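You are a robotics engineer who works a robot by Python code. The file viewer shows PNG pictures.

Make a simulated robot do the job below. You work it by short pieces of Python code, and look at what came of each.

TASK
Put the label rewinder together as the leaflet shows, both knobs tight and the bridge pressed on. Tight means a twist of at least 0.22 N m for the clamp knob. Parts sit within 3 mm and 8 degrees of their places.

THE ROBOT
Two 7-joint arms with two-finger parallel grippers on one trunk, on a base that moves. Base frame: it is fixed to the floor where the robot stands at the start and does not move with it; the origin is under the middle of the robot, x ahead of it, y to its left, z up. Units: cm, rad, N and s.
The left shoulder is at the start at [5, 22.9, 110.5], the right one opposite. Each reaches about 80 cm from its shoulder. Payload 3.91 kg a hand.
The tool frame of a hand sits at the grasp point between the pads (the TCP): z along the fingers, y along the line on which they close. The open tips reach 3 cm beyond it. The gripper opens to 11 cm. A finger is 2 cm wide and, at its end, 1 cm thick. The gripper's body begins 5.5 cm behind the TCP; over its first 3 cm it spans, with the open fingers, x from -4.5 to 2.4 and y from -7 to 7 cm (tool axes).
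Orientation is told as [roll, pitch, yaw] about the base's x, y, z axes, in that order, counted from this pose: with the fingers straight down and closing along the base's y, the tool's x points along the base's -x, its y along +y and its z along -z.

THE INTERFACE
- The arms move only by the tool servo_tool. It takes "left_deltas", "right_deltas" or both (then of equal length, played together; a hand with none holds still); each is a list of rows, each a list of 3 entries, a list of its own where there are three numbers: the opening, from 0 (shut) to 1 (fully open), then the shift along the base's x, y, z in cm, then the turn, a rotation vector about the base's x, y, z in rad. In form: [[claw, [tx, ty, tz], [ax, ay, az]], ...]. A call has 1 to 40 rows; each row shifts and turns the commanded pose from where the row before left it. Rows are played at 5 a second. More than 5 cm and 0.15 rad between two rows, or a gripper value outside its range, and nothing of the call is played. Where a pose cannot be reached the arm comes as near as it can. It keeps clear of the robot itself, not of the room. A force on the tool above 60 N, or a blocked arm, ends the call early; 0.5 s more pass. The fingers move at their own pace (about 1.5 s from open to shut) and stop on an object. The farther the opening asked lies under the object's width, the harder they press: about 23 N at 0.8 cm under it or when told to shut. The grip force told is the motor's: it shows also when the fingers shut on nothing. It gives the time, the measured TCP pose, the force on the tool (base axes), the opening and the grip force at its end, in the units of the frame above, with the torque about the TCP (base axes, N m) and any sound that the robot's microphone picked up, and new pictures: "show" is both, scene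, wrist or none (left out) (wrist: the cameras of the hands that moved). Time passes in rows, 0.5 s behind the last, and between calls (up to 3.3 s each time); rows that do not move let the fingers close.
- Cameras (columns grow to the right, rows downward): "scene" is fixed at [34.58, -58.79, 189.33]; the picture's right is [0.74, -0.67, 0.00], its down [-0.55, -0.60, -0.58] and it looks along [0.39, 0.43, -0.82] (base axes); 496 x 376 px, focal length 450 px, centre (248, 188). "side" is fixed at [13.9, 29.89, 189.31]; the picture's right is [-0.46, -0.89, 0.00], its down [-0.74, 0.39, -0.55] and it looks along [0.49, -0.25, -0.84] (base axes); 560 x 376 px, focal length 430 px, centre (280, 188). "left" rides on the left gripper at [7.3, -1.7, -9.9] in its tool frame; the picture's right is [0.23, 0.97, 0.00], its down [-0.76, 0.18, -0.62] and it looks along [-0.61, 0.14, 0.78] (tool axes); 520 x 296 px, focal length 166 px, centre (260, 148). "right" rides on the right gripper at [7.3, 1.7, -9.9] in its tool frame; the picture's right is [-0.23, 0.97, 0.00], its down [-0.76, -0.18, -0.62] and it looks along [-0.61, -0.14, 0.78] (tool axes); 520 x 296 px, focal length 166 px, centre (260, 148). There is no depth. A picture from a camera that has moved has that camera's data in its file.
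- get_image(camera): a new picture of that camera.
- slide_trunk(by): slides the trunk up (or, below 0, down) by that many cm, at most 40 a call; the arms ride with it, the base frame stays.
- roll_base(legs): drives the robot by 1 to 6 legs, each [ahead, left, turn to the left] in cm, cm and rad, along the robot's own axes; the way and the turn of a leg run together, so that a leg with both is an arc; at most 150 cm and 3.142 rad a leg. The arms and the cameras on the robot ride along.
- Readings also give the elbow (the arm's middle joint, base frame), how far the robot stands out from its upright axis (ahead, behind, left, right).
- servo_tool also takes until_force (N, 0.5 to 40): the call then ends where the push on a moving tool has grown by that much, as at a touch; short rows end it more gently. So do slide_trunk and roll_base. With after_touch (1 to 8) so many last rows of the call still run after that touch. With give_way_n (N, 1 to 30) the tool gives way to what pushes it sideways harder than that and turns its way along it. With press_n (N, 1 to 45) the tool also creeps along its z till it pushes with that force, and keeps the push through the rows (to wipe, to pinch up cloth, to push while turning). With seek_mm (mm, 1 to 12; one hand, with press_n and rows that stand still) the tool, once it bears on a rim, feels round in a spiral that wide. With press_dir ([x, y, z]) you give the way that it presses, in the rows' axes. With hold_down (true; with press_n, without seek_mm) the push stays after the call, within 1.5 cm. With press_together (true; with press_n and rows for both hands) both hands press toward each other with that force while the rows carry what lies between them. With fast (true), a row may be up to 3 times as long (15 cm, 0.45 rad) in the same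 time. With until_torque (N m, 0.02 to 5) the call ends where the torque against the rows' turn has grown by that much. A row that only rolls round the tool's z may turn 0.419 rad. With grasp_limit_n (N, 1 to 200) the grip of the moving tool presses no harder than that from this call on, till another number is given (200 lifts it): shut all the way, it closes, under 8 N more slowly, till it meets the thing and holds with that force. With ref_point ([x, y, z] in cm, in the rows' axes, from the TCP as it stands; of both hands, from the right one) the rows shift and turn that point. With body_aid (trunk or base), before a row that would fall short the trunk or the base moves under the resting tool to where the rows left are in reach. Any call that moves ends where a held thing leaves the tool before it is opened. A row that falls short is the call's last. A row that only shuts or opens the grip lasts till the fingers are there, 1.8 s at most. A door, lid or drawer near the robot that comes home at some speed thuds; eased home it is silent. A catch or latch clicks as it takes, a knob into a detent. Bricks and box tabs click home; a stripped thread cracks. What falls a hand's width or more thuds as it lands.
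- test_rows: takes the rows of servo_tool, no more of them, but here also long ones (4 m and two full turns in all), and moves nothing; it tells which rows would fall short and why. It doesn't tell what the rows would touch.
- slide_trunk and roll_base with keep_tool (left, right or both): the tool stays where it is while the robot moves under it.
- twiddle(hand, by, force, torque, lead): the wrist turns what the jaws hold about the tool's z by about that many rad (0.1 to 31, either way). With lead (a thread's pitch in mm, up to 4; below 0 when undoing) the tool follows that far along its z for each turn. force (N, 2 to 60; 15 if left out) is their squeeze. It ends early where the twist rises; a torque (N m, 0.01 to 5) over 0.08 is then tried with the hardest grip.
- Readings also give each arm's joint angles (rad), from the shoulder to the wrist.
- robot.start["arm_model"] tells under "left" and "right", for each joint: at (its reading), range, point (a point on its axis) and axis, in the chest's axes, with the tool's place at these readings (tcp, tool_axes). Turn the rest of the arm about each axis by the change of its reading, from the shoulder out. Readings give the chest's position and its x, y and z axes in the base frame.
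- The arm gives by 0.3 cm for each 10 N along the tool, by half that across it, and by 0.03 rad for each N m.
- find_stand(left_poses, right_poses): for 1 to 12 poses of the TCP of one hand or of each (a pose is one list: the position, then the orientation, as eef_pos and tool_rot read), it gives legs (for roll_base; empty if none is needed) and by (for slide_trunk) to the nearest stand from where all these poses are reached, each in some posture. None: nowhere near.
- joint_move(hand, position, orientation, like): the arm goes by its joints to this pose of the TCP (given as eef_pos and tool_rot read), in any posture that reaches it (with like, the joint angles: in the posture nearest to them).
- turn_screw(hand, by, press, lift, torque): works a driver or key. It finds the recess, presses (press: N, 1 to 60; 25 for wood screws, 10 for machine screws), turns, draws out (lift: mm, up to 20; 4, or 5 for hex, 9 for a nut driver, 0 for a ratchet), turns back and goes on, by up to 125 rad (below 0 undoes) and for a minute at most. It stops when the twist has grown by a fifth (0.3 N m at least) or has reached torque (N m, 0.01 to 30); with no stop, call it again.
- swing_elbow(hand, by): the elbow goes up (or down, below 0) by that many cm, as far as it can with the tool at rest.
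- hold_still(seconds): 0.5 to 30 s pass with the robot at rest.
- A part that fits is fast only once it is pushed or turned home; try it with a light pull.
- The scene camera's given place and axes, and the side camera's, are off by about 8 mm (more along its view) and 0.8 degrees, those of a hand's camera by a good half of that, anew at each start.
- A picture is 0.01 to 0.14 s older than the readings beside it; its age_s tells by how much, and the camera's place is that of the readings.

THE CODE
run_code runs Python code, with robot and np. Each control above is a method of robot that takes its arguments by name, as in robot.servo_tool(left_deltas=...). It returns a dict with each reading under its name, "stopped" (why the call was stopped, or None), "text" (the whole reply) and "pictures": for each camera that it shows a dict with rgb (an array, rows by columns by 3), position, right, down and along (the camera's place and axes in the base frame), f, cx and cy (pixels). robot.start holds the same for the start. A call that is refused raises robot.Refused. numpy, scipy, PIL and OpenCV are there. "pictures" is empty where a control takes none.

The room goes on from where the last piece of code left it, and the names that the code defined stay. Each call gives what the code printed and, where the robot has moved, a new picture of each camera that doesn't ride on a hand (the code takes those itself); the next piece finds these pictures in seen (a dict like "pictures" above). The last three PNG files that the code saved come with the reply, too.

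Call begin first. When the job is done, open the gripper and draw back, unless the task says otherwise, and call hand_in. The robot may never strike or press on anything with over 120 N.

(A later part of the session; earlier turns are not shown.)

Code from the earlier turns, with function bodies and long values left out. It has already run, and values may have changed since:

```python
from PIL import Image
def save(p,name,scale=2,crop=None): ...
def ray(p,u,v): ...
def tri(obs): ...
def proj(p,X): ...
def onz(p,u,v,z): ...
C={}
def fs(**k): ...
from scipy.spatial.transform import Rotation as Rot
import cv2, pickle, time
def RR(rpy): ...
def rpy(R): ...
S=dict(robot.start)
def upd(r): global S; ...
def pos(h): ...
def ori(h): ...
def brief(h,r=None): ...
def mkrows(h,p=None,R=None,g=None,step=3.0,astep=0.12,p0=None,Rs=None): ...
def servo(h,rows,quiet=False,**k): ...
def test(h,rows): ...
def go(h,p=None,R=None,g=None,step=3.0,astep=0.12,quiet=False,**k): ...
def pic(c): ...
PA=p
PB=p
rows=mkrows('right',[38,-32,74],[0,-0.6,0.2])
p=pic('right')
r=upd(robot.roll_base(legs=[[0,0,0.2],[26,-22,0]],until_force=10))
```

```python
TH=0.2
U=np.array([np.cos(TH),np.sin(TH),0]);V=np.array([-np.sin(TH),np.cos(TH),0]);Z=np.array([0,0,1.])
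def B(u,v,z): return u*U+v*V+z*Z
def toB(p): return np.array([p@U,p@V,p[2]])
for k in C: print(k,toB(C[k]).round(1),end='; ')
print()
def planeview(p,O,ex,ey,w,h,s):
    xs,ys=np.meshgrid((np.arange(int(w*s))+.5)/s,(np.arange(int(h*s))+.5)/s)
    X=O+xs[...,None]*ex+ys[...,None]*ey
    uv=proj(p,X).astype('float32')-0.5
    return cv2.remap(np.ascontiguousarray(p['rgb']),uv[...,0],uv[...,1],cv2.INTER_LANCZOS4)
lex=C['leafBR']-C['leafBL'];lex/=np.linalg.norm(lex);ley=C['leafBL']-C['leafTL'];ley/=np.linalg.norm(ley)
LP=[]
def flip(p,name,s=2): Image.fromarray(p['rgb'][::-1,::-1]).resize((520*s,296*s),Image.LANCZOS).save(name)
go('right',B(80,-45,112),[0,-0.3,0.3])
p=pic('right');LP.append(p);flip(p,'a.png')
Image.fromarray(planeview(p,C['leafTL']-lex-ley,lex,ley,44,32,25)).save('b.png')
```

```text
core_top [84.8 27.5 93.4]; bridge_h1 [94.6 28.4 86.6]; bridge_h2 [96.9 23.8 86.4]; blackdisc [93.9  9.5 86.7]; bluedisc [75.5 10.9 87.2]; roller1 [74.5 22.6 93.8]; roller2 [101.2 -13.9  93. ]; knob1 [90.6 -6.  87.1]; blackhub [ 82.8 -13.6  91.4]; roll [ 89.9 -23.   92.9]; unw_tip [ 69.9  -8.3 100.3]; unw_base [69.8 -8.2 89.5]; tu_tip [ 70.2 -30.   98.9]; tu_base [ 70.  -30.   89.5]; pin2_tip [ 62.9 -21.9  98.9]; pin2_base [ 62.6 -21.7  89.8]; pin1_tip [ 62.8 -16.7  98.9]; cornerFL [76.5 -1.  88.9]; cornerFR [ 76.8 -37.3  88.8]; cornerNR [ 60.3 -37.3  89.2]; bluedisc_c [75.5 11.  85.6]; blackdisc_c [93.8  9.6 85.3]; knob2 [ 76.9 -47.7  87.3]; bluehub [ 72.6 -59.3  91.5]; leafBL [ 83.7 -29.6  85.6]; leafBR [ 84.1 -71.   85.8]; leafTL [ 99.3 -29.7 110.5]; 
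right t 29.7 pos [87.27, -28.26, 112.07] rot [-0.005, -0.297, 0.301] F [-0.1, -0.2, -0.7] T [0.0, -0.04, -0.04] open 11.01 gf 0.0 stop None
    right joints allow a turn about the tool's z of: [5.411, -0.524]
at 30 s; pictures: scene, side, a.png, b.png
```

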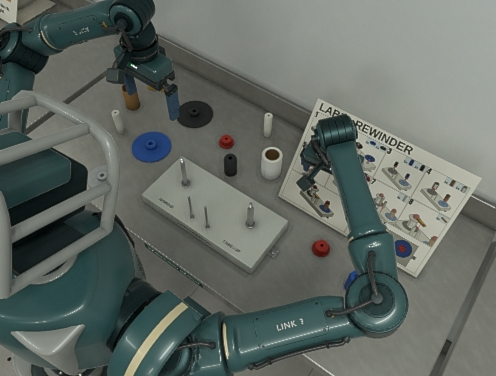

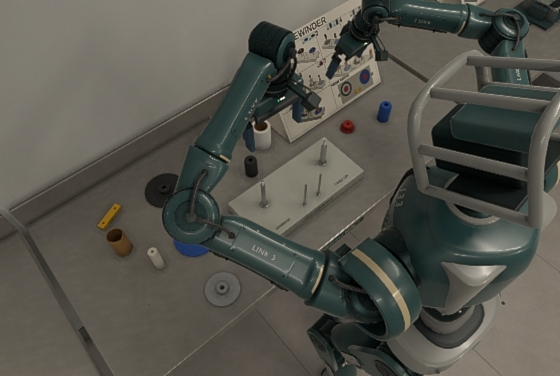

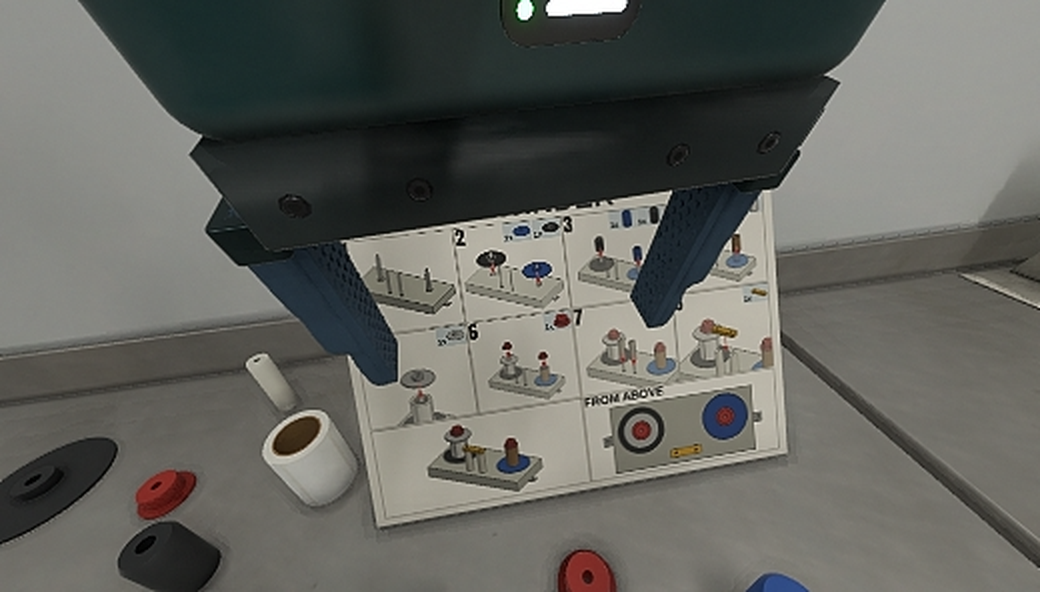

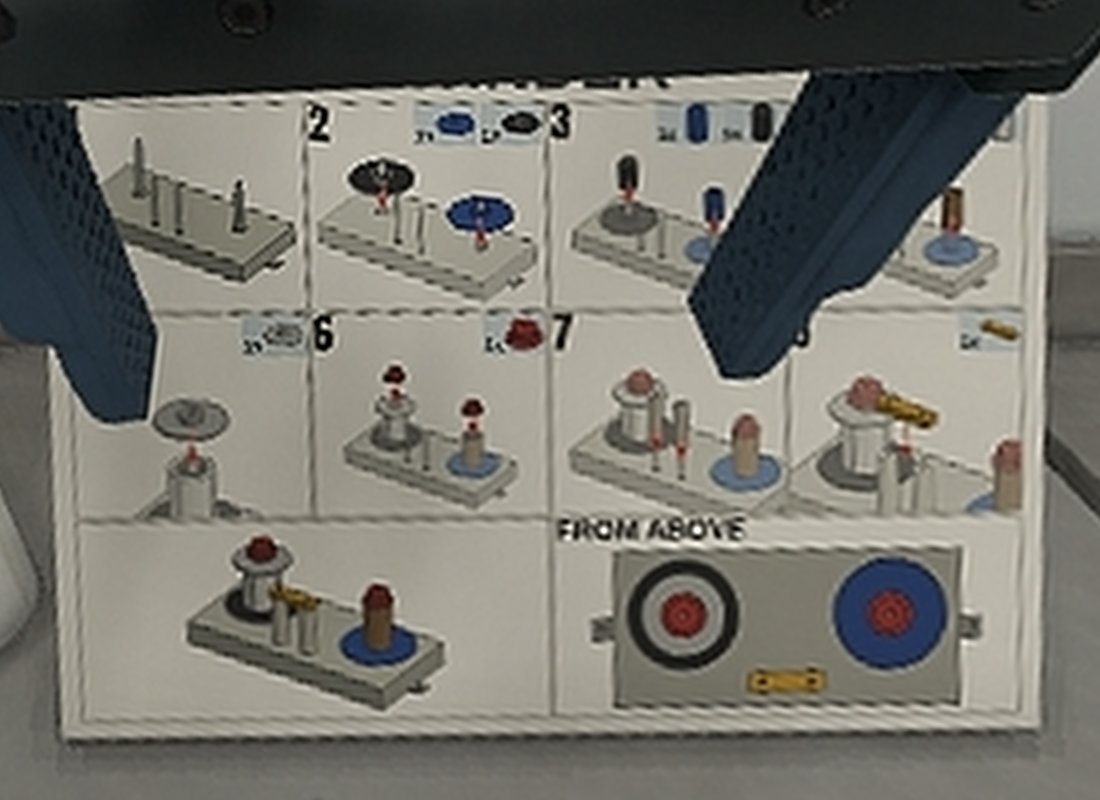

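```python
go('right',B(84,-40,100),[0,-0.3,0.3],step=2.5)
p=pic('right');LP.append(p)
Image.fromarray(planeview(p,C['leafTL']+9*ley-lex,lex,ley,23,21,48)).save('a.png')
go('right',B(84,-61,100),[0,-0.3,0.3],step=2.5)
p=pic('right');LP.append(p)
Image.fromarray(planeview(p,C['leafTL']+9*ley+19*lex,lex,ley,23,21,48)).save('b.png')
go('right',B(88,-55,107.5),[0,-0.3,0.3],step=2.5)
p=pic('right');LP.append(p)
Image.fromarray(planeview(p,C['leafTL']+0*ley+8*lex,lex,ley,34,15,36)).save('c.png')
```

```text
right t 31.2 pos [90.28, -22.58, 99.77] rot [-0.001, -0.305, 0.3] F [0.5, 0.4, -0.1] T [0.01, 0.0, 0.03] open 11.01 gf 0.1 stop None
    right joints allow a turn about the tool's z of: [5.411, -0.524]
right t 33.5 pos [94.42, -43.09, 100.37] rot [0.012, -0.3, 0.298] F [-1.0, -0.9, 0.6] T [-0.01, -0.02, -0.01] open 11.01 gf 0.0 stop None
    right joints allow a turn about the tool's z of: [5.76, 0.0]
right t 34.9 pos [97.31, -36.2, 107.37] rot [-0.003, -0.297, 0.301] F [-0.4, 0.6, 0.0] T [-0.02, -0.01, -0.02] open 11.01 gf 0.0 stop None
    right joints allow a turn about the tool's z of: [5.76, -0.175]
at 35 s; pictures: scene, side, a.png, b.png, c.png
```

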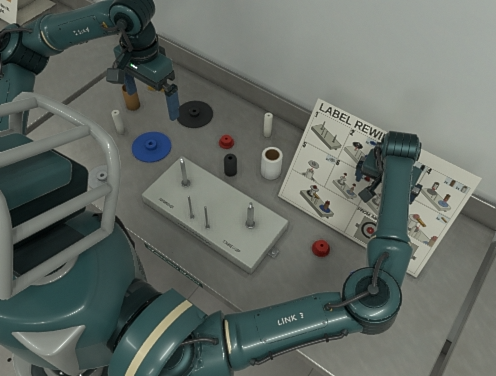

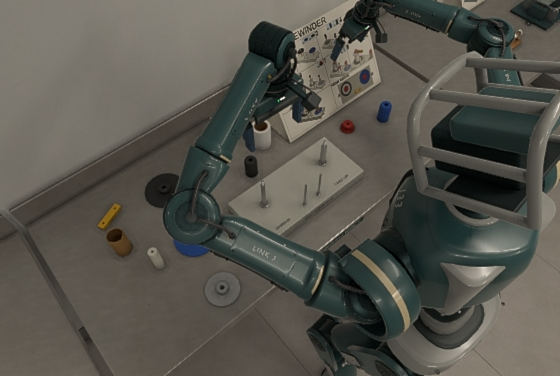

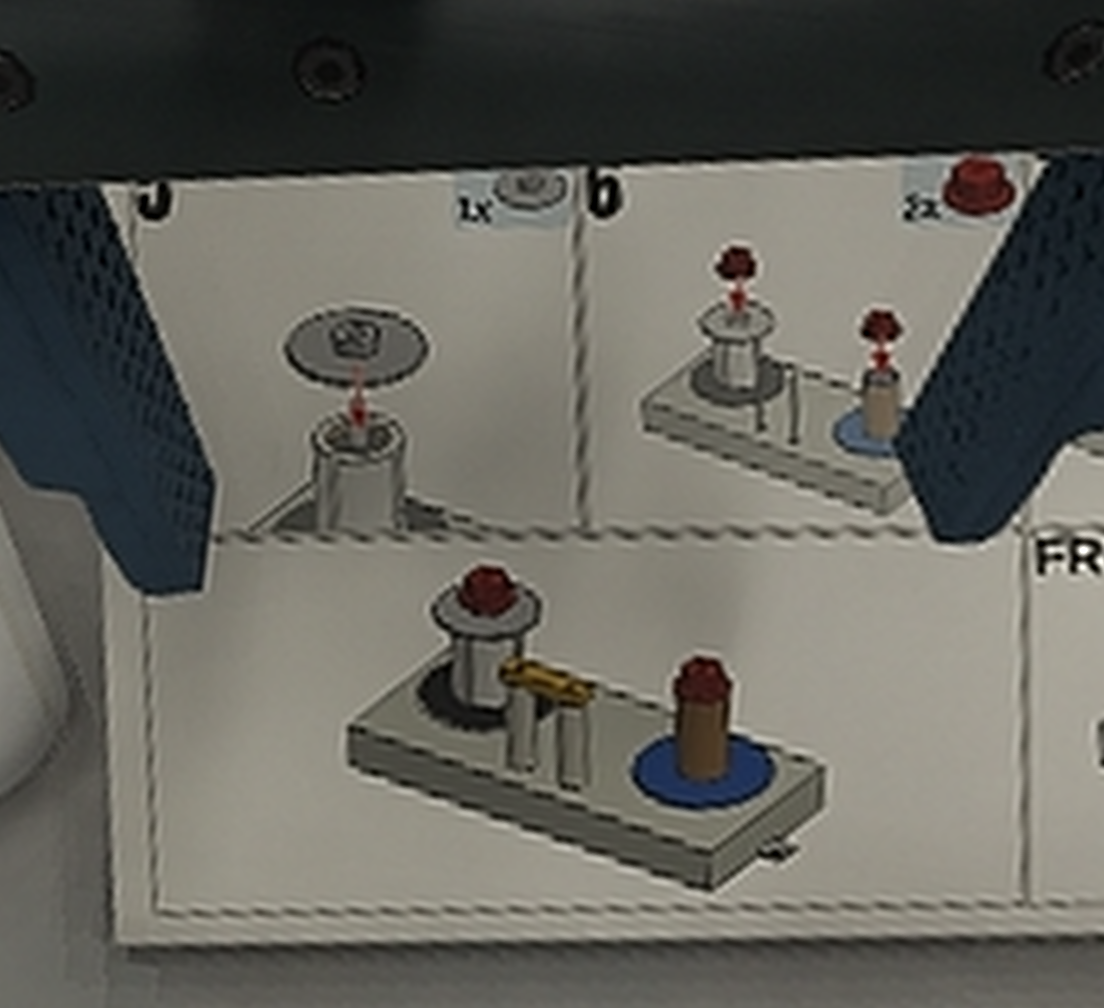

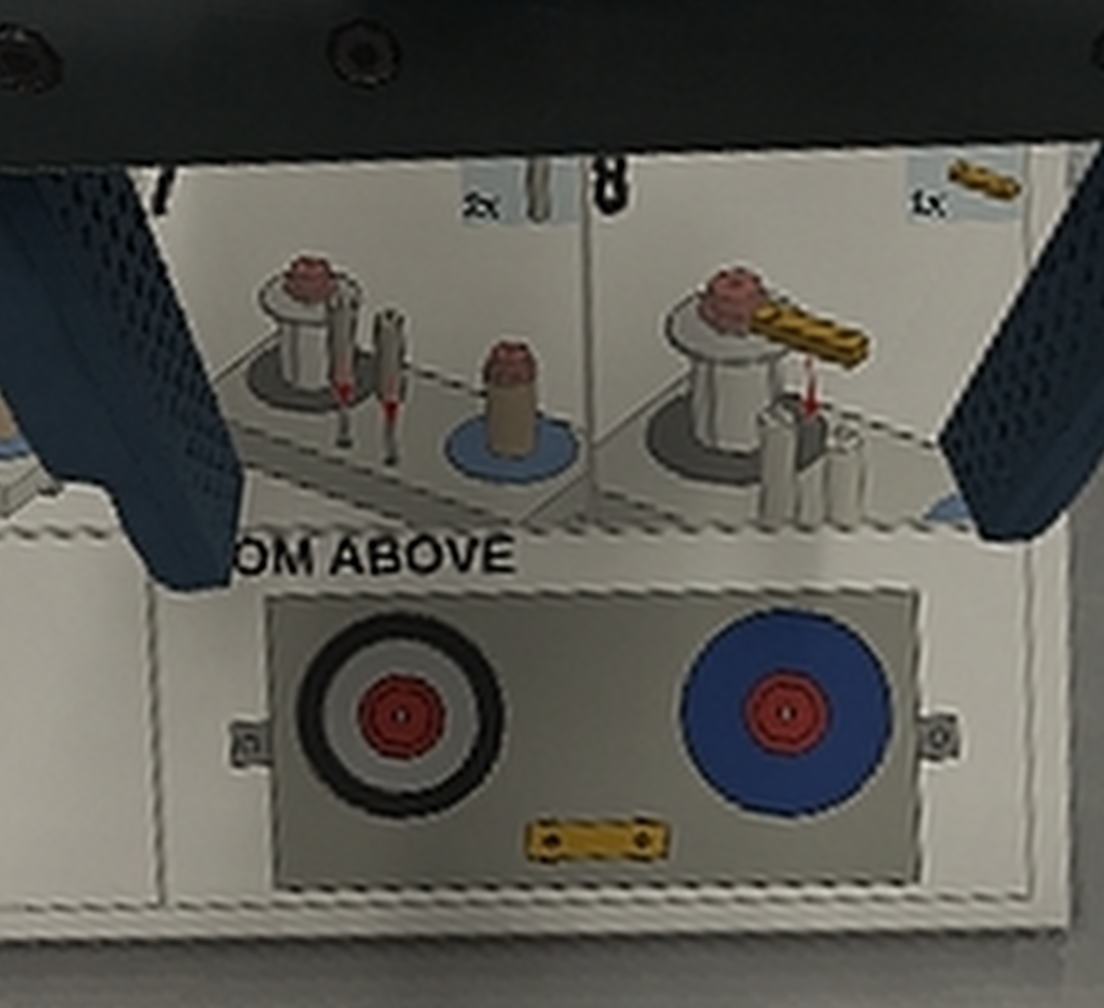

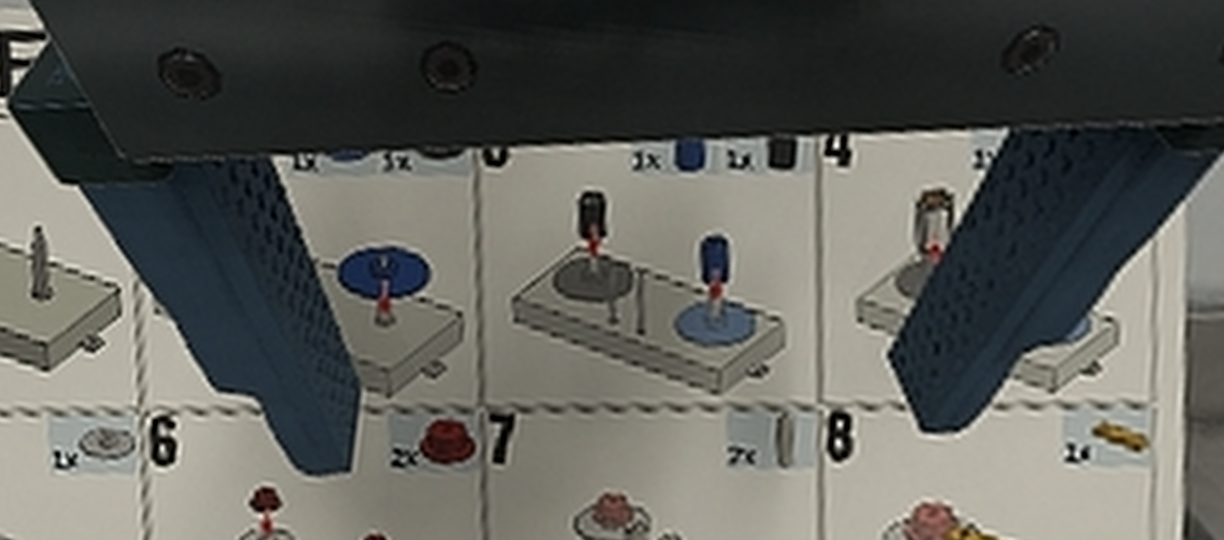

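```python
LIB=[]
def shot(h,tag='',wait=0.5):
    if wait: upd(robot.hold_still(seconds=wait))
    p=pic(h);p['hand']=h;p['tag']=tag;p['tcp']=pos(h);p['R']=ori(h);p['id']=len(LIB);p['open']=S[h+'_opening'];LIB.append(p);return p
def sheet(ps,name,s=1.0,cols=2):
    ims=[cv2.resize(np.ascontiguousarray(p['rgb'][::-1,::-1]) if isinstance(p,dict) else p,None,fx=s,fy=s,interpolation=cv2.INTER_CUBIC) for p in ps]
    while len(ims)%cols: ims.append(np.zeros_like(ims[0]))
    Image.fromarray(np.vstack([np.hstack(ims[i:i+cols]) for i in range(0,len(ims),cols)])).save(name)
go('left',B(62,10,120),[0,0,0.6],quiet=True)
go('right',B(76,-52,108),[0,0,0.1],quiet=True);shot('right')
go('right',B(72,-56,102),[0,0,-0.6],quiet=True);shot('right')
go('right',B(72,-46,106),[0,0,-1.4],quiet=True);shot('right')
go('right',B(70,-31,106),[0,0,-1.4],quiet=True);shot('right')
go('right',B(68,-29,106),[0,0,-2.4],quiet=True);shot('right')
go('right',B(66,-28,106),[0,0,-3.1],quiet=True);shot('right')
go('right',B(70,-28,106),[0,0,-1.5],quiet=True)
go('right',B(71,-29,106),[0,0,-0.6],quiet=True);shot('right')
go('right',B(70,-28,106),[0,0,0.1],quiet=True);shot('right')
brief('right')
sheet(LIB[:4],'a.png',1.4);sheet(LIB[4:8],'b.png',1.4)
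```

```text
right t 57.5 pos [74.23, -13.6, 105.94] rot [0.003, 0.001, 0.098] F [0.3, 0.1, -0.7] T [-0.02, 0.0, 0.01] open 11.01 gf 0.0 stop None
at 58 s; pictures: scene, side, a.png, b.png
```

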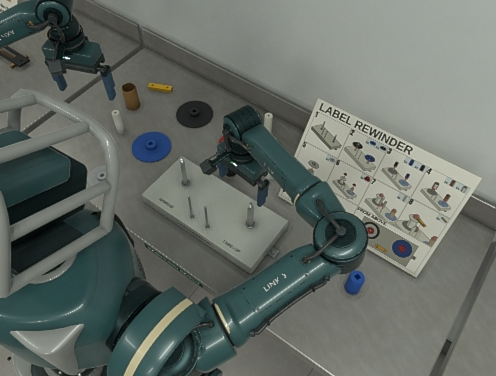

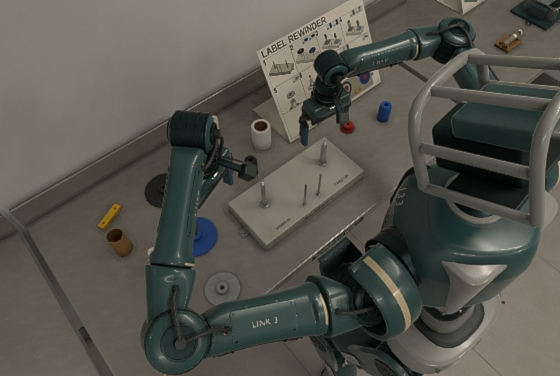

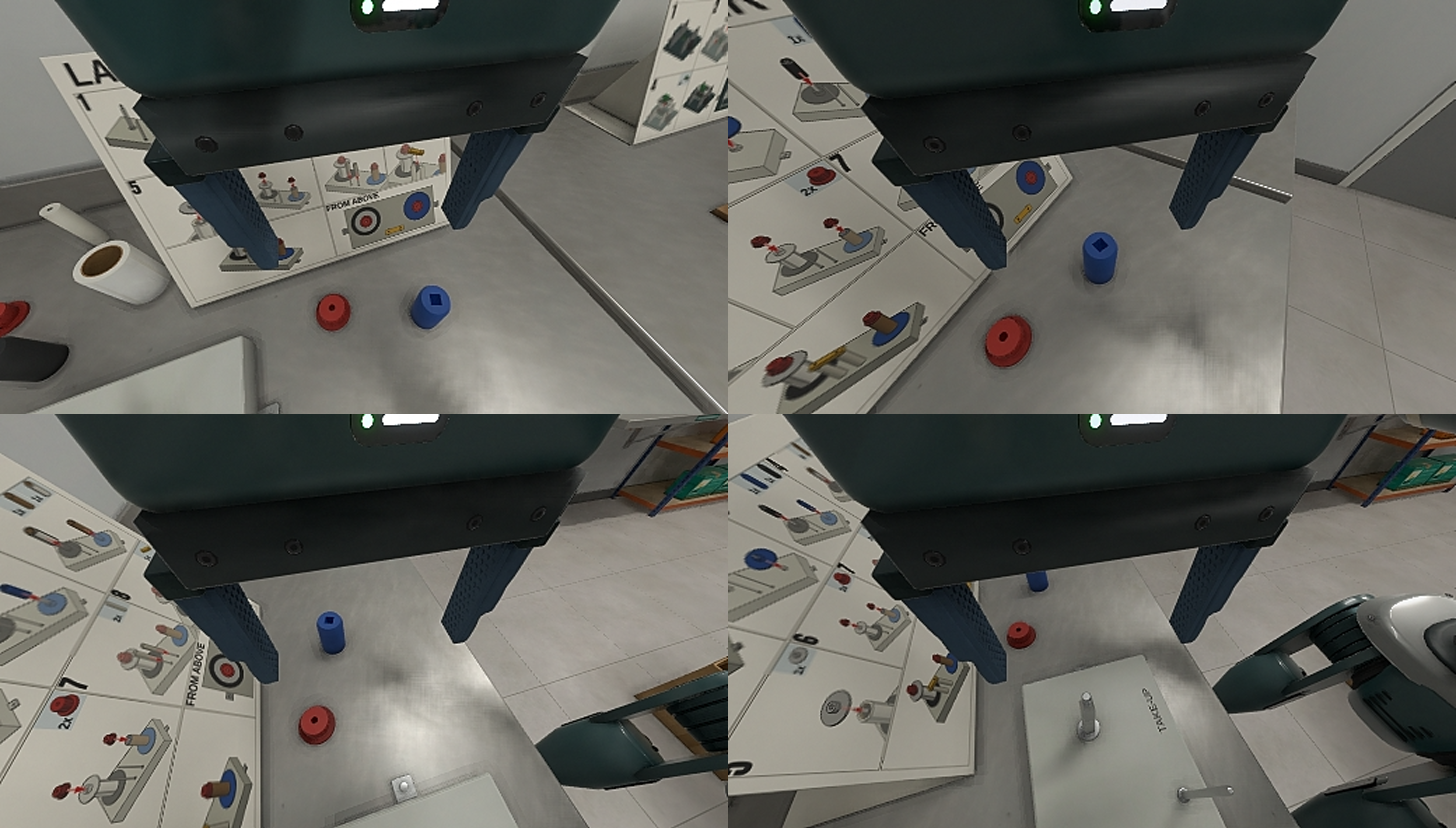

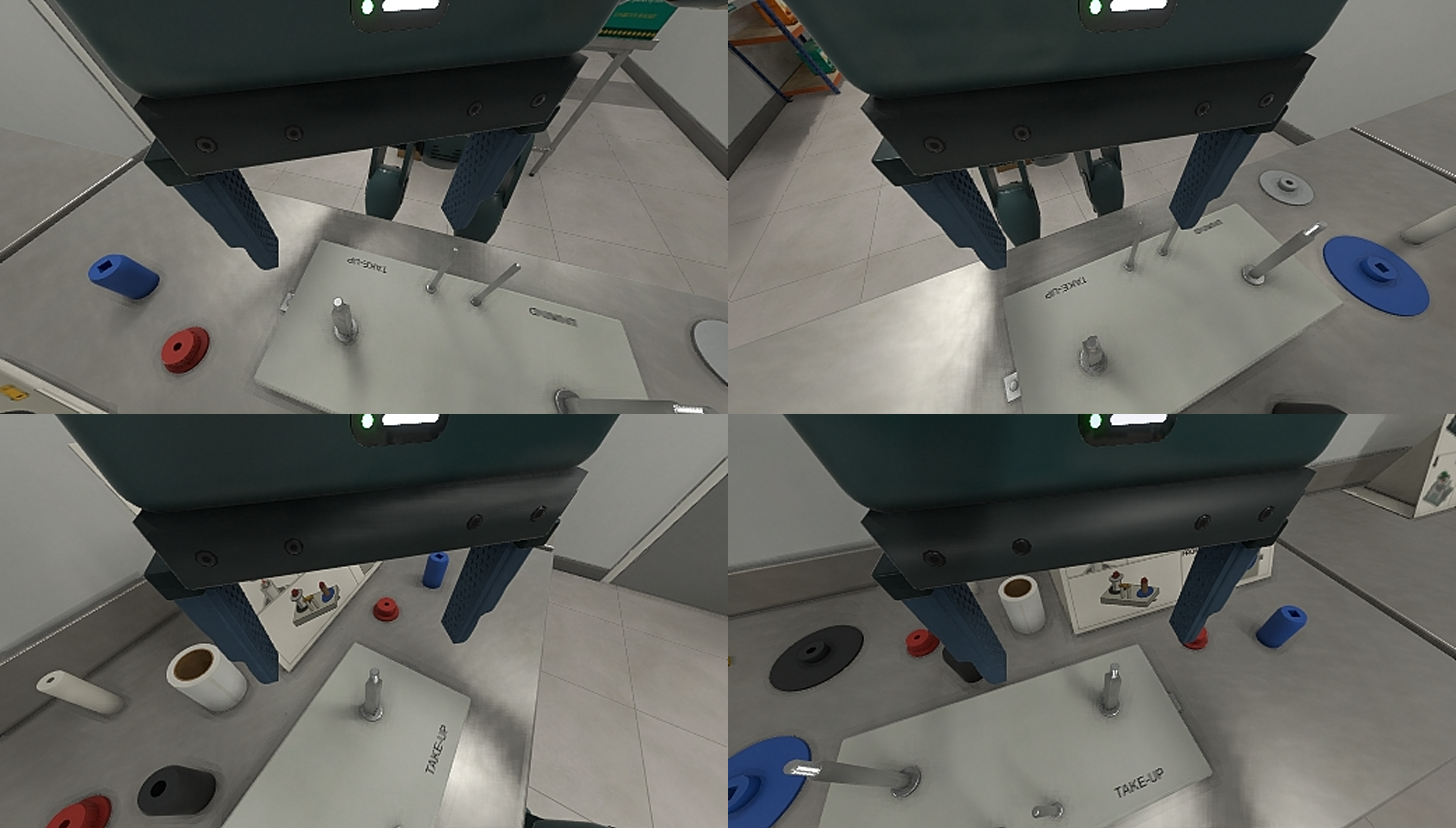

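```python
go('right',B(62,-58,112),[0,0,-0.4],quiet=True)
n0=len(LIB)
go('left',B(72,8,106),[0,0,0.2],quiet=True);shot('left')
go('left',B(70,-9,107),[0,0,-0.3],quiet=True);shot('left')
go('left',B(72,-17,106),[0,0,0.2],quiet=True);shot('left')
go('left',B(70,-9,107),[0,0,1.0],quiet=True);shot('left')
go('left',B(72,-6,107),[0,0,1.8],quiet=True);shot('left')
go('left',B(68,-12,107),[0,0,2.6],quiet=True);shot('left')
go('left',B(68,-8,107),[0,0,3.3],quiet=True);shot('left')
go('left',B(70,0,107),[0,0,2.2],quiet=True)
go('left',B(78,14,103),[0,0,1.0],quiet=True);shot('left')
brief('left')
sheet(LIB[n0:n0+4],'a.png',1.4);sheet(LIB[n0+4:n0+8],'b.png',1.4)
```

```text
left t 80.6 pos [73.74, 29.15, 103.06] rot [0.002, 0.004, 1.003] F [-1.3, 0.3, 0.8] T [0.01, 0.0, 0.01] open 10.98 gf 0.1 stop None
at 81 s; pictures: scene, side, a.png, b.png
```

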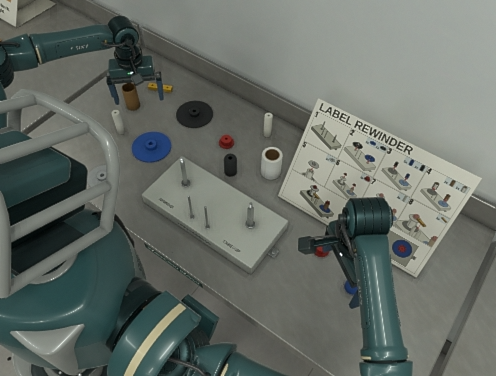

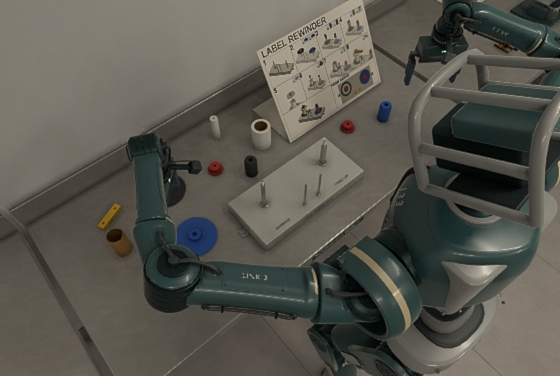

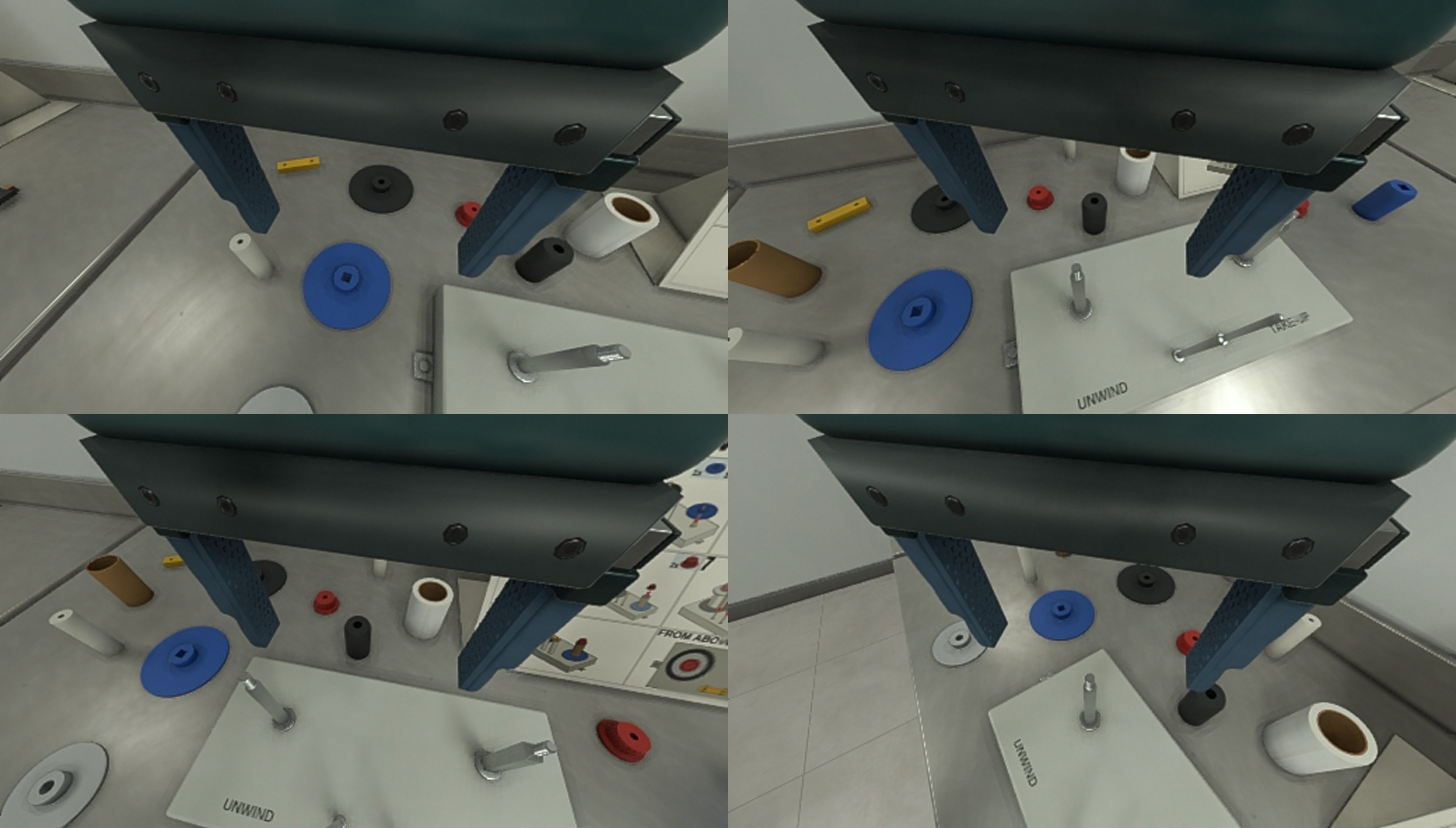

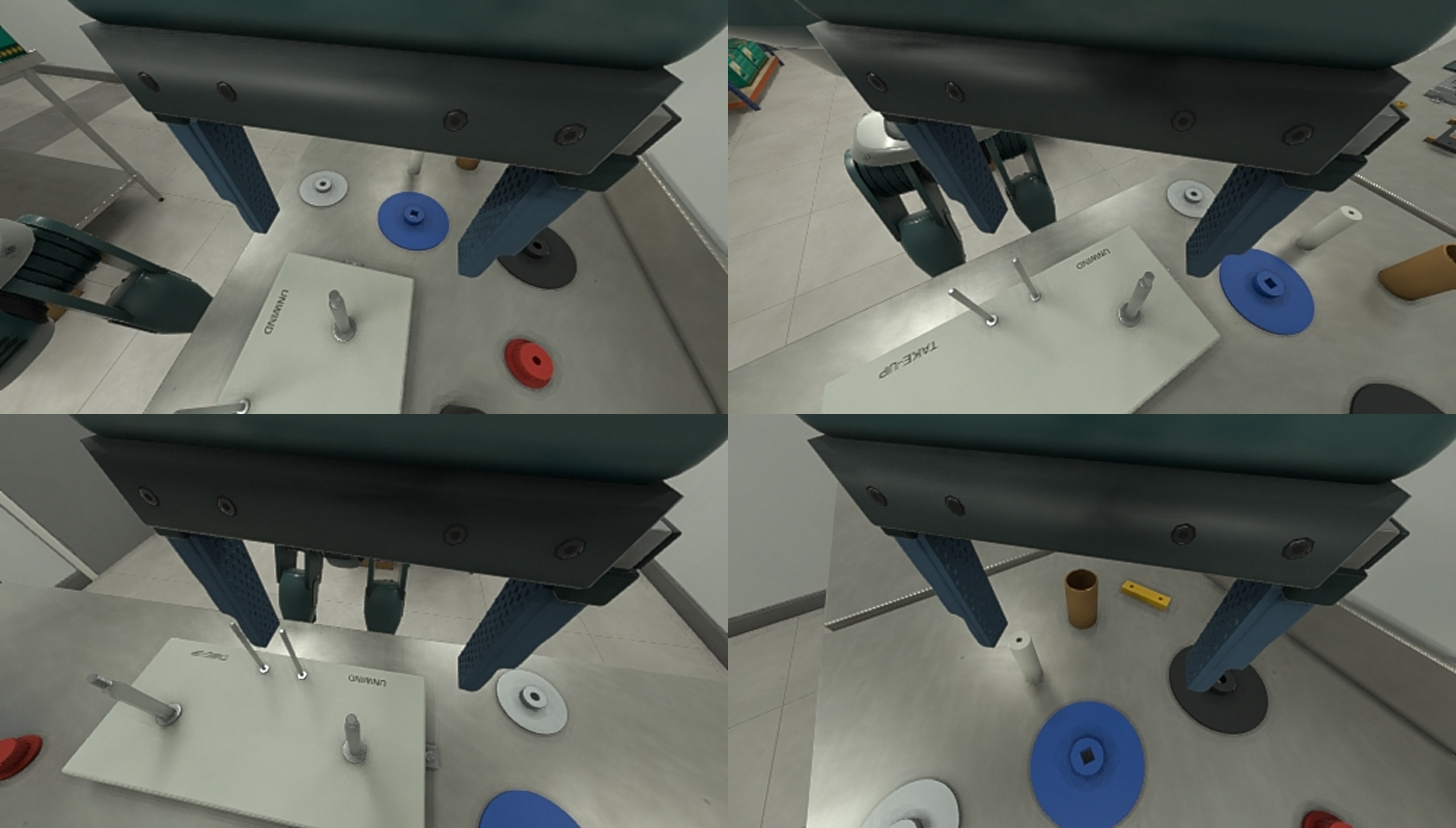

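```python
from scipy.optimize import least_squares
picks={0:dict(knob2=(331,307),bluehub=(435,299),roll=(102,260),cornerFR=(244,336),roller2=(49,208)),
1:dict(knob2=(1003,337),bluehub=(1100,244)),2:dict(knob2=(314,721),bluehub=(329,620)),
3:dict(knob2=(1019,631),tu_tip=(1086,695),tu_base=(1088,729),pin2_base=(1184,794),pin2_tip=(1231,790),cornerFR=(1023,684),cornerNR=(1143,655)),
4:dict(bluehub=(106,266),knob2=(177,347),tu_tip=(338,302),tu_base=(345,332),pin2_base=(431,288),pin2_tip=(456,249),pin1_base=(476,301),pin1_tip=(518,265),cornerFR=(255,380),cornerNR=(323,240),cornerNL=(620,321)),
5:dict(unw_base=(1252,275),unw_tip=(1320,227),bluedisc=(1381,268),cleardisc=(1289,184),pin2_base=(1129,267),pin1_base=(1164,252),cornerNL=(1238,203),cornerFL=(1343,302),tu_base=(1093,360)),
6:dict(roller2=(50,680),roll=(192,661),blackhub=(158,796),knob2=(386,604),bluehub=(438,556),tu_base=(372,711),tu_tip=(375,671),cornerFR=(356,643),cornerNR=(471,697)),
7:dict(blackdisc=(813,650),knob1=(918,637),roll=(1017,587),bluehub=(1294,613),tu_base=(1110,708),tu_tip=(1115,667),unw_base=(905,781),unw_tip=(792,768),cornerFR=(1138,645),cornerNR=(1211,773),cornerFL=(842,739)),
8:dict(bridge_h1=(285,165),bridge_h2=(312,162),blackdisc=(381,184),bluedisc=(346,277),roller1=(240,241),blackhub=(559,248),roll=(631,209),cornerFL=(443,285),unw_base=(522,366),unw_tip=(624,351)),
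9:dict(bridge_h1=(820,220),bridge_h2=(855,208),bluedisc=(916,311),knob1=(1039,192),blackhub=(1094,199),bluehub=(1404,186),unw_base=(1080,309),unw_tip=(1076,268),cornerFL=(1011,271),cornerNR=(1353,320),pin1_base=(1178,355),pin2_tip=(1281,318)),
10:dict(core_top=(103,565),roller1=(61,617),bluedisc=(181,654),knob1=(325,596),blackhub=(357,622),roll=(432,590),knob2=(634,736),cleardisc=(47,787),unw_base=(284,719),tu_base=(489,765),tu_tip=(550,746),cornerFL=(252,657),cornerFR=(546,713),cornerNL=(166,816)),
11:dict(cleardisc=(959,638),bluedisc=(1061,608),blackdisc=(1147,579),blackhub=(1212,693),roll=(1343,731),roller2=(1311,620),unw_base=(1090,720),unw_tip=(1089,677),cornerFL=(1104,649),cornerNL=(988,712)),
12:dict(cleardisc=(323,185),bluedisc=(413,213),knob1=(536,360),unw_base=(344,329),unw_tip=(334,293),cornerFL=(414,279),cornerNL=(290,253),pin1_base=(244,406)),
13:dict(cleardisc=(1194,194),bluedisc=(1270,283),roller1=(1352,213),unw_base=(1130,316),unw_tip=(1148,275),pin1_base=(1035,296),pin1_tip=(1015,260),pin2_base=(991,320),pin2_tip=(951,291),cornerNL=(1130,226),cornerFL=(1221,339)),
14:dict(cleardisc=(535,696),unw_base=(353,752),unw_tip=(351,718),tu_base=(168,714),tu_tip=(94,679),pin1_base=(302,675),pin1_tip=(282,630),pin2_base=(264,668),pin2_tip=(232,623),cornerNL=(424,676),cornerNR=(171,638),cornerFR=(63,770)),
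15:dict(bluedisc=(1087,756),roller1=(1019,640),core_top=(1081,579),bridge_h1=(1134,589),bridge_h2=(1160,600))}
OBS=[(i,k,520-((x%728)+.5)/1.4,296-((y%414)+.5)/1.4) for i,d in picks.items() for k,(x,y) in d.items()]
names=sorted({o[1] for o in OBS})
X0={k:tri([(LIB[i],u,v) for i,kk,u,v in OBS if kk==k])[0] for k in names}
# camera in tool frame from the readings
for p in LIB:
    Rc=np.stack([p['right'],p['down'],p['along']],1)
    print(p['id'],p['R'].T@(p['position']-p['tcp']),(p['R'].T@Rc)[:,2])
def cam(p,cal=None,dp=None):
    cal=CAL[p['hand']] if cal is None else cal
    Rc=np.stack([p['right'],p['down'],p['along']],1);o=np.array(p['position'],float)
    o=o+Rc@cal[:3];Rc=Rc@Rot.from_rotvec(cal[3:6]).as_matrix()
    if dp is None: dp=p.get('dp')
    if dp is not None:
        D=Rot.from_rotvec(dp[3:]).as_matrix();o=p['tcp']+D@(o-p['tcp'])+dp[:3];Rc=D@Rc
    return dict(position=o,right=Rc[:,0],down=Rc[:,1],along=Rc[:,2],f=p['f']*(1+(cal[6] if len(cal)>6 else 0)),cx=p['cx'],cy=p['cy'],rgb=p['rgb'])
def res(x):
    cal={'left':x[:6],'right':x[6:12]};X=dict(zip(names,x[12:].reshape(-1,3)))
    cs={i:cam(LIB[i],cal[LIB[i]['hand']]) for i in picks}
    return np.concatenate([proj(cs[i],X[k])-[u,v] for i,k,u,v in OBS])
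x0=np.concatenate([np.zeros(12)]+[X0[k] for k in names])
print('rms0',np.sqrt(np.mean(res(x0)**2)))
s=least_squares(res,x0,loss='soft_l1',f_scale=0.7)
print('rms',np.sqrt(np.mean(s.fun**2)));CAL={'left':s.x[:6],'right':s.x[6:12]};print(CAL)
X1=dict(zip(names,s.x[12:].reshape(-1,3)))
for k in names: print(k,X1[k],toB(X1[k]))
```

```text
0 [ 7.413  1.775 -9.859] [-0.605 -0.142  0.783]
1 [ 7.328  1.573 -9.837] [-0.608 -0.142  0.781]
2 [ 7.275  1.667 -9.868] [-0.607 -0.144  0.781]
3 [ 7.314  1.604 -9.897] [-0.609 -0.14   0.781]
4 [ 7.37   1.771 -9.896] [-0.607 -0.143  0.781]
5 [ 7.074  1.659 -9.829] [-0.609 -0.143  0.78 ]
6 [ 7.227  1.611 -9.709] [-0.607 -0.144  0.781]
7 [ 7.366  1.757 -9.777] [-0.609 -0.142  0.781]
8 [  7.267  -1.661 -10.01 ] [-0.606  0.14   0.783]
9 [ 7.304 -1.536 -9.86 ] [-0.606  0.141  0.783]
10 [ 7.272 -1.975 -9.993] [-0.608  0.143  0.781]
11 [ 7.354 -1.687 -9.746] [-0.608  0.141  0.782]
12 [ 7.398 -1.776 -9.739] [-0.608  0.143  0.781]
13 [ 7.322 -1.723 -9.739] [-0.606  0.141  0.783]
14 [ 7.341 -1.798 -9.859] [-0.607  0.14   0.782]
15 [ 7.401 -1.604 -9.734] [-0.609  0.139  0.781]
rms0 2.176126684123243
rms 0.7138692650255567
{'left': array([-0.091,  1.764, -1.469,  0.003, -0.007,  0.004]), 'right': array([ 0.285,  1.582, -2.864, -0.004, -0.   ,  0.006])}
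blackdisc [91.039 28.408 87.897] [94.868  9.756 87.897]
blackhub [84.681  3.285 93.278] [ 83.646 -13.604  93.278]
bluedisc [72.56  26.157 88.337] [76.31  11.22  88.337]
bluehub [ 84.101 -44.072  93.133] [ 73.669 -59.902  93.133]
bridge_h1 [87.401 46.165 88.725] [94.83  27.881 88.725]
bridge_h2 [89.885 42.209 88.758] [96.479 23.511 88.758]
cleardisc [55.373 25.691 87.975] [59.374 14.178 87.975]
core_top [78.157 45.055 94.203] [85.55  28.629 94.203]
cornerFL [75.856 14.572 90.565] [77.239 -0.789 90.565]
cornerFR [ 83.693 -21.377  90.262] [ 77.778 -37.578  90.262]
cornerNL [59.652 10.904 90.676] [60.629 -1.165 90.676]
cornerNR [ 67.396 -24.668  90.554] [ 61.152 -37.565  90.554]
knob1 [90.573 12.242 89.052] [91.199 -5.996 89.052]
knob2 [ 86.053 -31.617  88.809] [ 78.056 -48.083  88.809]
pin1_base [65.522 -3.749 90.935] [ 63.471 -16.691  90.935]
pin1_tip [ 65.427  -3.791 100.561] [ 63.37  -16.714 100.561]
pin2_base [66.523 -9.006 90.783] [ 63.408 -22.043  90.783]
pin2_tip [ 66.523  -8.924 100.497] [ 63.424 -21.962 100.497]
roll [93.533 -4.549 94.775] [ 90.765 -23.041  94.775]
roller1 [69.133 37.496 95.077] [75.204 23.014 95.077]
roller2 [102.651   6.718  95.135] [101.94  -13.809  95.135]
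tu_base [ 75.519 -15.607  90.791] [ 70.913 -30.299  90.791]
tu_tip [ 75.521 -15.617 100.532] [ 70.913 -30.309 100.532]
unw_base [70.812  5.903 90.816] [70.573 -8.283 90.816]
unw_tip [ 70.722   5.94  102.164] [ 70.492  -8.229 102.164]
at 81 s; pictures: none, as the robot has not moved
```

```python
def res2(x):
    out=[res(x)]
    for j,h in enumerate(['left','right']):
        p=[q for q in LIB if q['hand']==h][0];Rc=np.stack([p['right'],p['down'],p['along']],1)
        out.append([(Rc@x[6*j:6*j+3])[2]/0.4])
    return np.concatenate(out)
s=least_squares(res2,x0,loss='soft_l1',f_scale=0.7)
print('rms',np.sqrt(np.mean(s.fun**2)));CAL={'left':s.x[:6],'right':s.x[6:12]};print(CAL)
X1=dict(zip(names,s.x[12:].reshape(-1,3)))
for k in names: print(k,toB(X1[k]),end='; ')
def sideview(p,c,w,h,s=60):
    q=cam(p) if 'hand' in p else p
    d=np.array(c)-q['position'];d[2]=0;d/=np.linalg.norm(d);ex=np.array([d[1],-d[0],0]);ey=-Z
    return planeview(q,np.array(c)-ex*w/2-ey*h/2,ex,ey,w,h,s)
def topview(p,c,w,s=60):
    q=cam(p) if 'hand' in p else p
    return planeview(q,np.array(c)+V*w/2+U*w/2,-V,-U,w,w,s)
ims=[sideview(LIB[i],[*X1['unw_base'][:2],95],4,14) for i in (5,7,8,10)]+[sideview(LIB[i],[*X1['tu_base'][:2],95],4,14) for i in (10,14)]
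Image.fromarray(np.hstack(ims)).save('a.png')
ims=[topview(LIB[i],X1['tu_base']+[0,0,7],4,80) for i in (3,4,5,6,7,10,14,9)]
sheet(ims,'b.png',1,4)
ims=[topview(LIB[i],X1[k],5,64) for i,k in ((15,'bluedisc'),(8,'bluedisc'),(1,'bluehub'),(0,'bluehub'),(1,'knob2'),(12,'knob1'),(10,'cleardisc'),(6,'blackhub'))]
sheet(ims,'c.png',1,4)
```

```text
rms 0.7184011453750535
{'left': array([-0.093,  0.096,  0.622,  0.003, -0.007,  0.004]), 'right': array([ 0.278, -0.095, -0.765, -0.004, -0.   ,  0.006])}
blackdisc [94.876  9.773 85.213]; blackhub [ 83.657 -13.602  90.587]; bluedisc [76.301 11.225 85.653]; bluehub [ 73.673 -59.911  90.45 ]; bridge_h1 [94.796 27.862 86.077]; bridge_h2 [96.461 23.513 86.091]; cleardisc [59.358 14.18  85.293]; core_top [85.533 28.616 91.535]; cornerFL [77.233 -0.783 87.88 ]; cornerFR [ 77.778 -37.585  87.578]; cornerNL [60.622 -1.167 87.991]; cornerNR [ 61.155 -37.558  87.884]; knob1 [91.187 -5.995 86.379]; knob2 [ 78.055 -48.087  86.13 ]; pin1_base [ 63.464 -16.696  88.258]; pin1_tip [ 63.365 -16.716  97.877]; pin2_base [ 63.412 -22.042  88.114]; pin2_tip [ 63.42  -21.964  97.816]; roll [ 90.774 -23.038  92.088]; roller1 [75.192 23.027 92.394]; roller2 [101.938 -13.811  92.456]; tu_base [ 70.909 -30.295  88.114]; tu_tip [ 70.91  -30.315  97.853]; unw_base [70.57  -8.28  88.128]; unw_tip [70.487 -8.228 99.482];
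at 81 s; pictures: a.png, b.png, c.png
```

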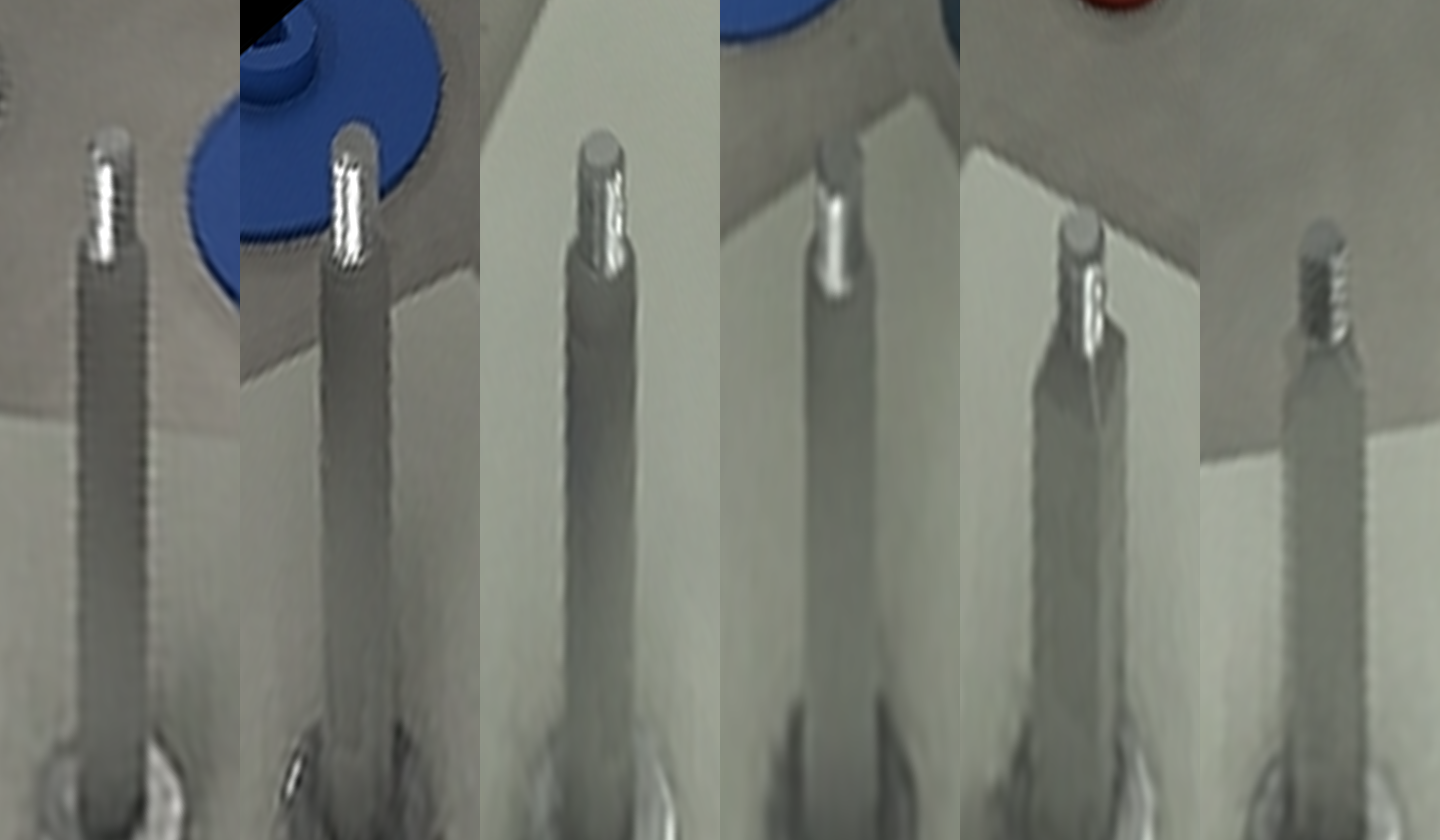

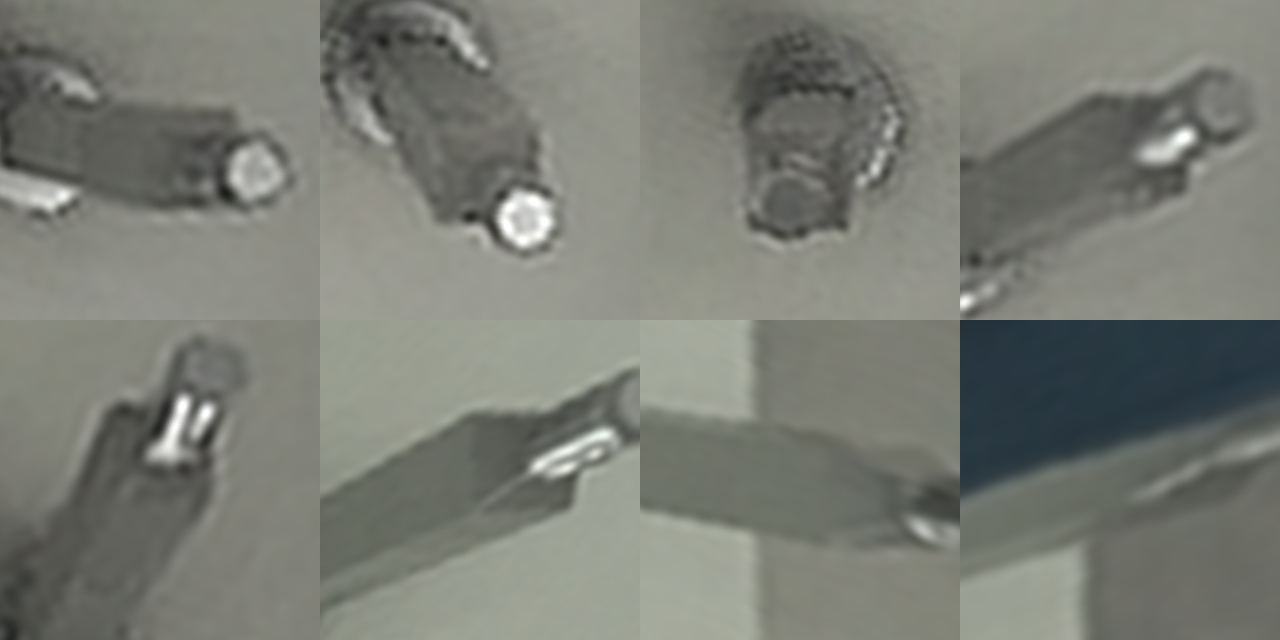

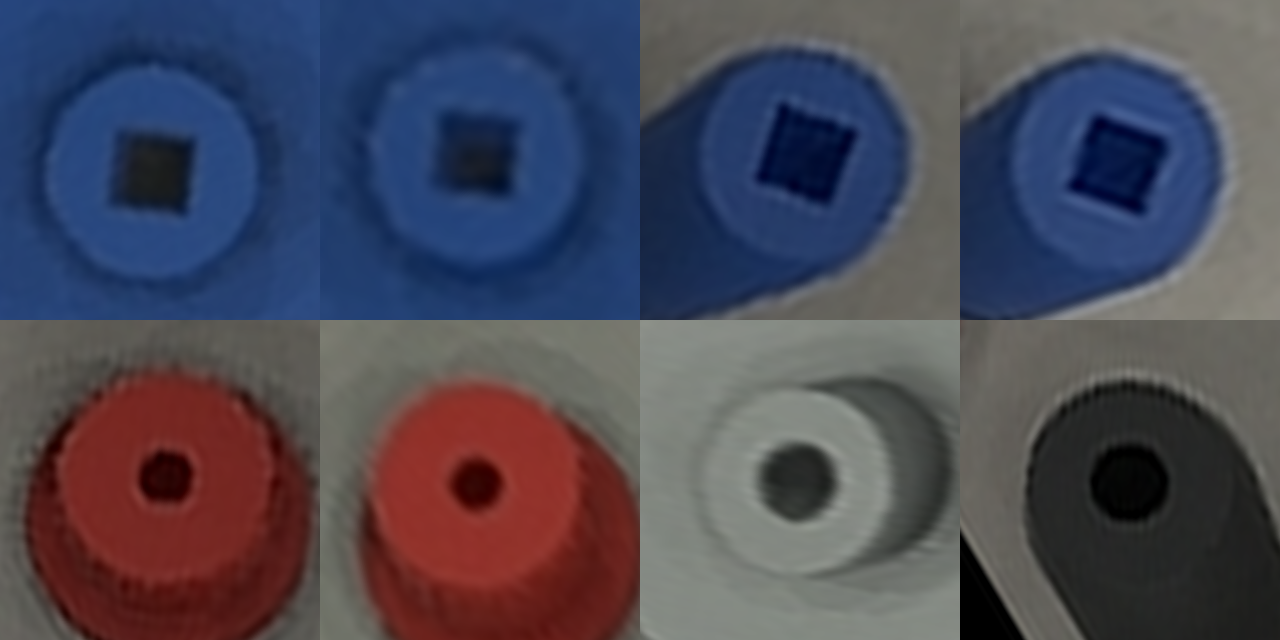

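```python
n0=len(LIB)
go('left',B(68,6,104),[0,-0.6,0.2],quiet=True);shot('left')
go('left',B(66,-6,105),[0,-0.65,0.0],quiet=True);shot('left')
go('left',B(70,2,103),[-0.6,0,0.2],quiet=True);shot('left')
go('left',B(70,4,108),[0,0,0.2],quiet=True)
go('left',B(72,-10,108),[0.35,-0.2,0.2],quiet=True);shot('left')
go('left',B(66,14,112),[0,0,0.6],quiet=True)
go('right',B(66,-42,104),[0,-0.6,0.2],quiet=True);shot('right')
go('right',B(66,-28,106),[0,-0.65,0.3],quiet=True);shot('right')
go('right',B(70,-40,103),[0.6,0,0.1],quiet=True);shot('right')
go('right',B(72,-36,108),[-0.3,-0.2,0.0],quiet=True);shot('right')
go('right',B(62,-58,112),[0,0,-0.4],quiet=True)
sheet(LIB[n0:n0+4],'a.png',1.4);sheet(LIB[n0+4:n0+8],'b.png',1.4)
a=pic('left');b=pic('left');print(a['position'],b['position'],a['along'],b['along'])
for i in range(4):
    upd(robot.hold_still(seconds=0.5));a=pic('left');print(pos('left'),S['left_tool_rot'],a['position'],a['along'],S['chest position'])
```

```text
[ 56.9   21.42 121.76] [ 56.9   21.42 121.76] [ 0.422  0.455 -0.784] [ 0.422  0.455 -0.784]
[ 62.08  26.91 111.94] [0.0, 0.004, 0.594] [ 56.9   21.42 121.75] [ 0.422  0.455 -0.784] [29.76, -16.49, 118.42]
[ 62.08  26.9  111.95] [0.0, 0.004, 0.594] [ 56.9   21.42 121.76] [ 0.422  0.455 -0.784] [29.76, -16.5, 118.42]
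[ 62.08  26.9  111.95] [0.0, 0.004, 0.594] [ 56.9   21.42 121.76] [ 0.422  0.455 -0.784] [29.76, -16.5, 118.42]
[ 62.08  26.9  111.95] [0.0, 0.004, 0.594] [ 56.9   21.42 121.76] [ 0.422  0.455 -0.784] [29.76, -16.5, 118.42]
at 107 s; pictures: scene, side, a.png, b.png
```

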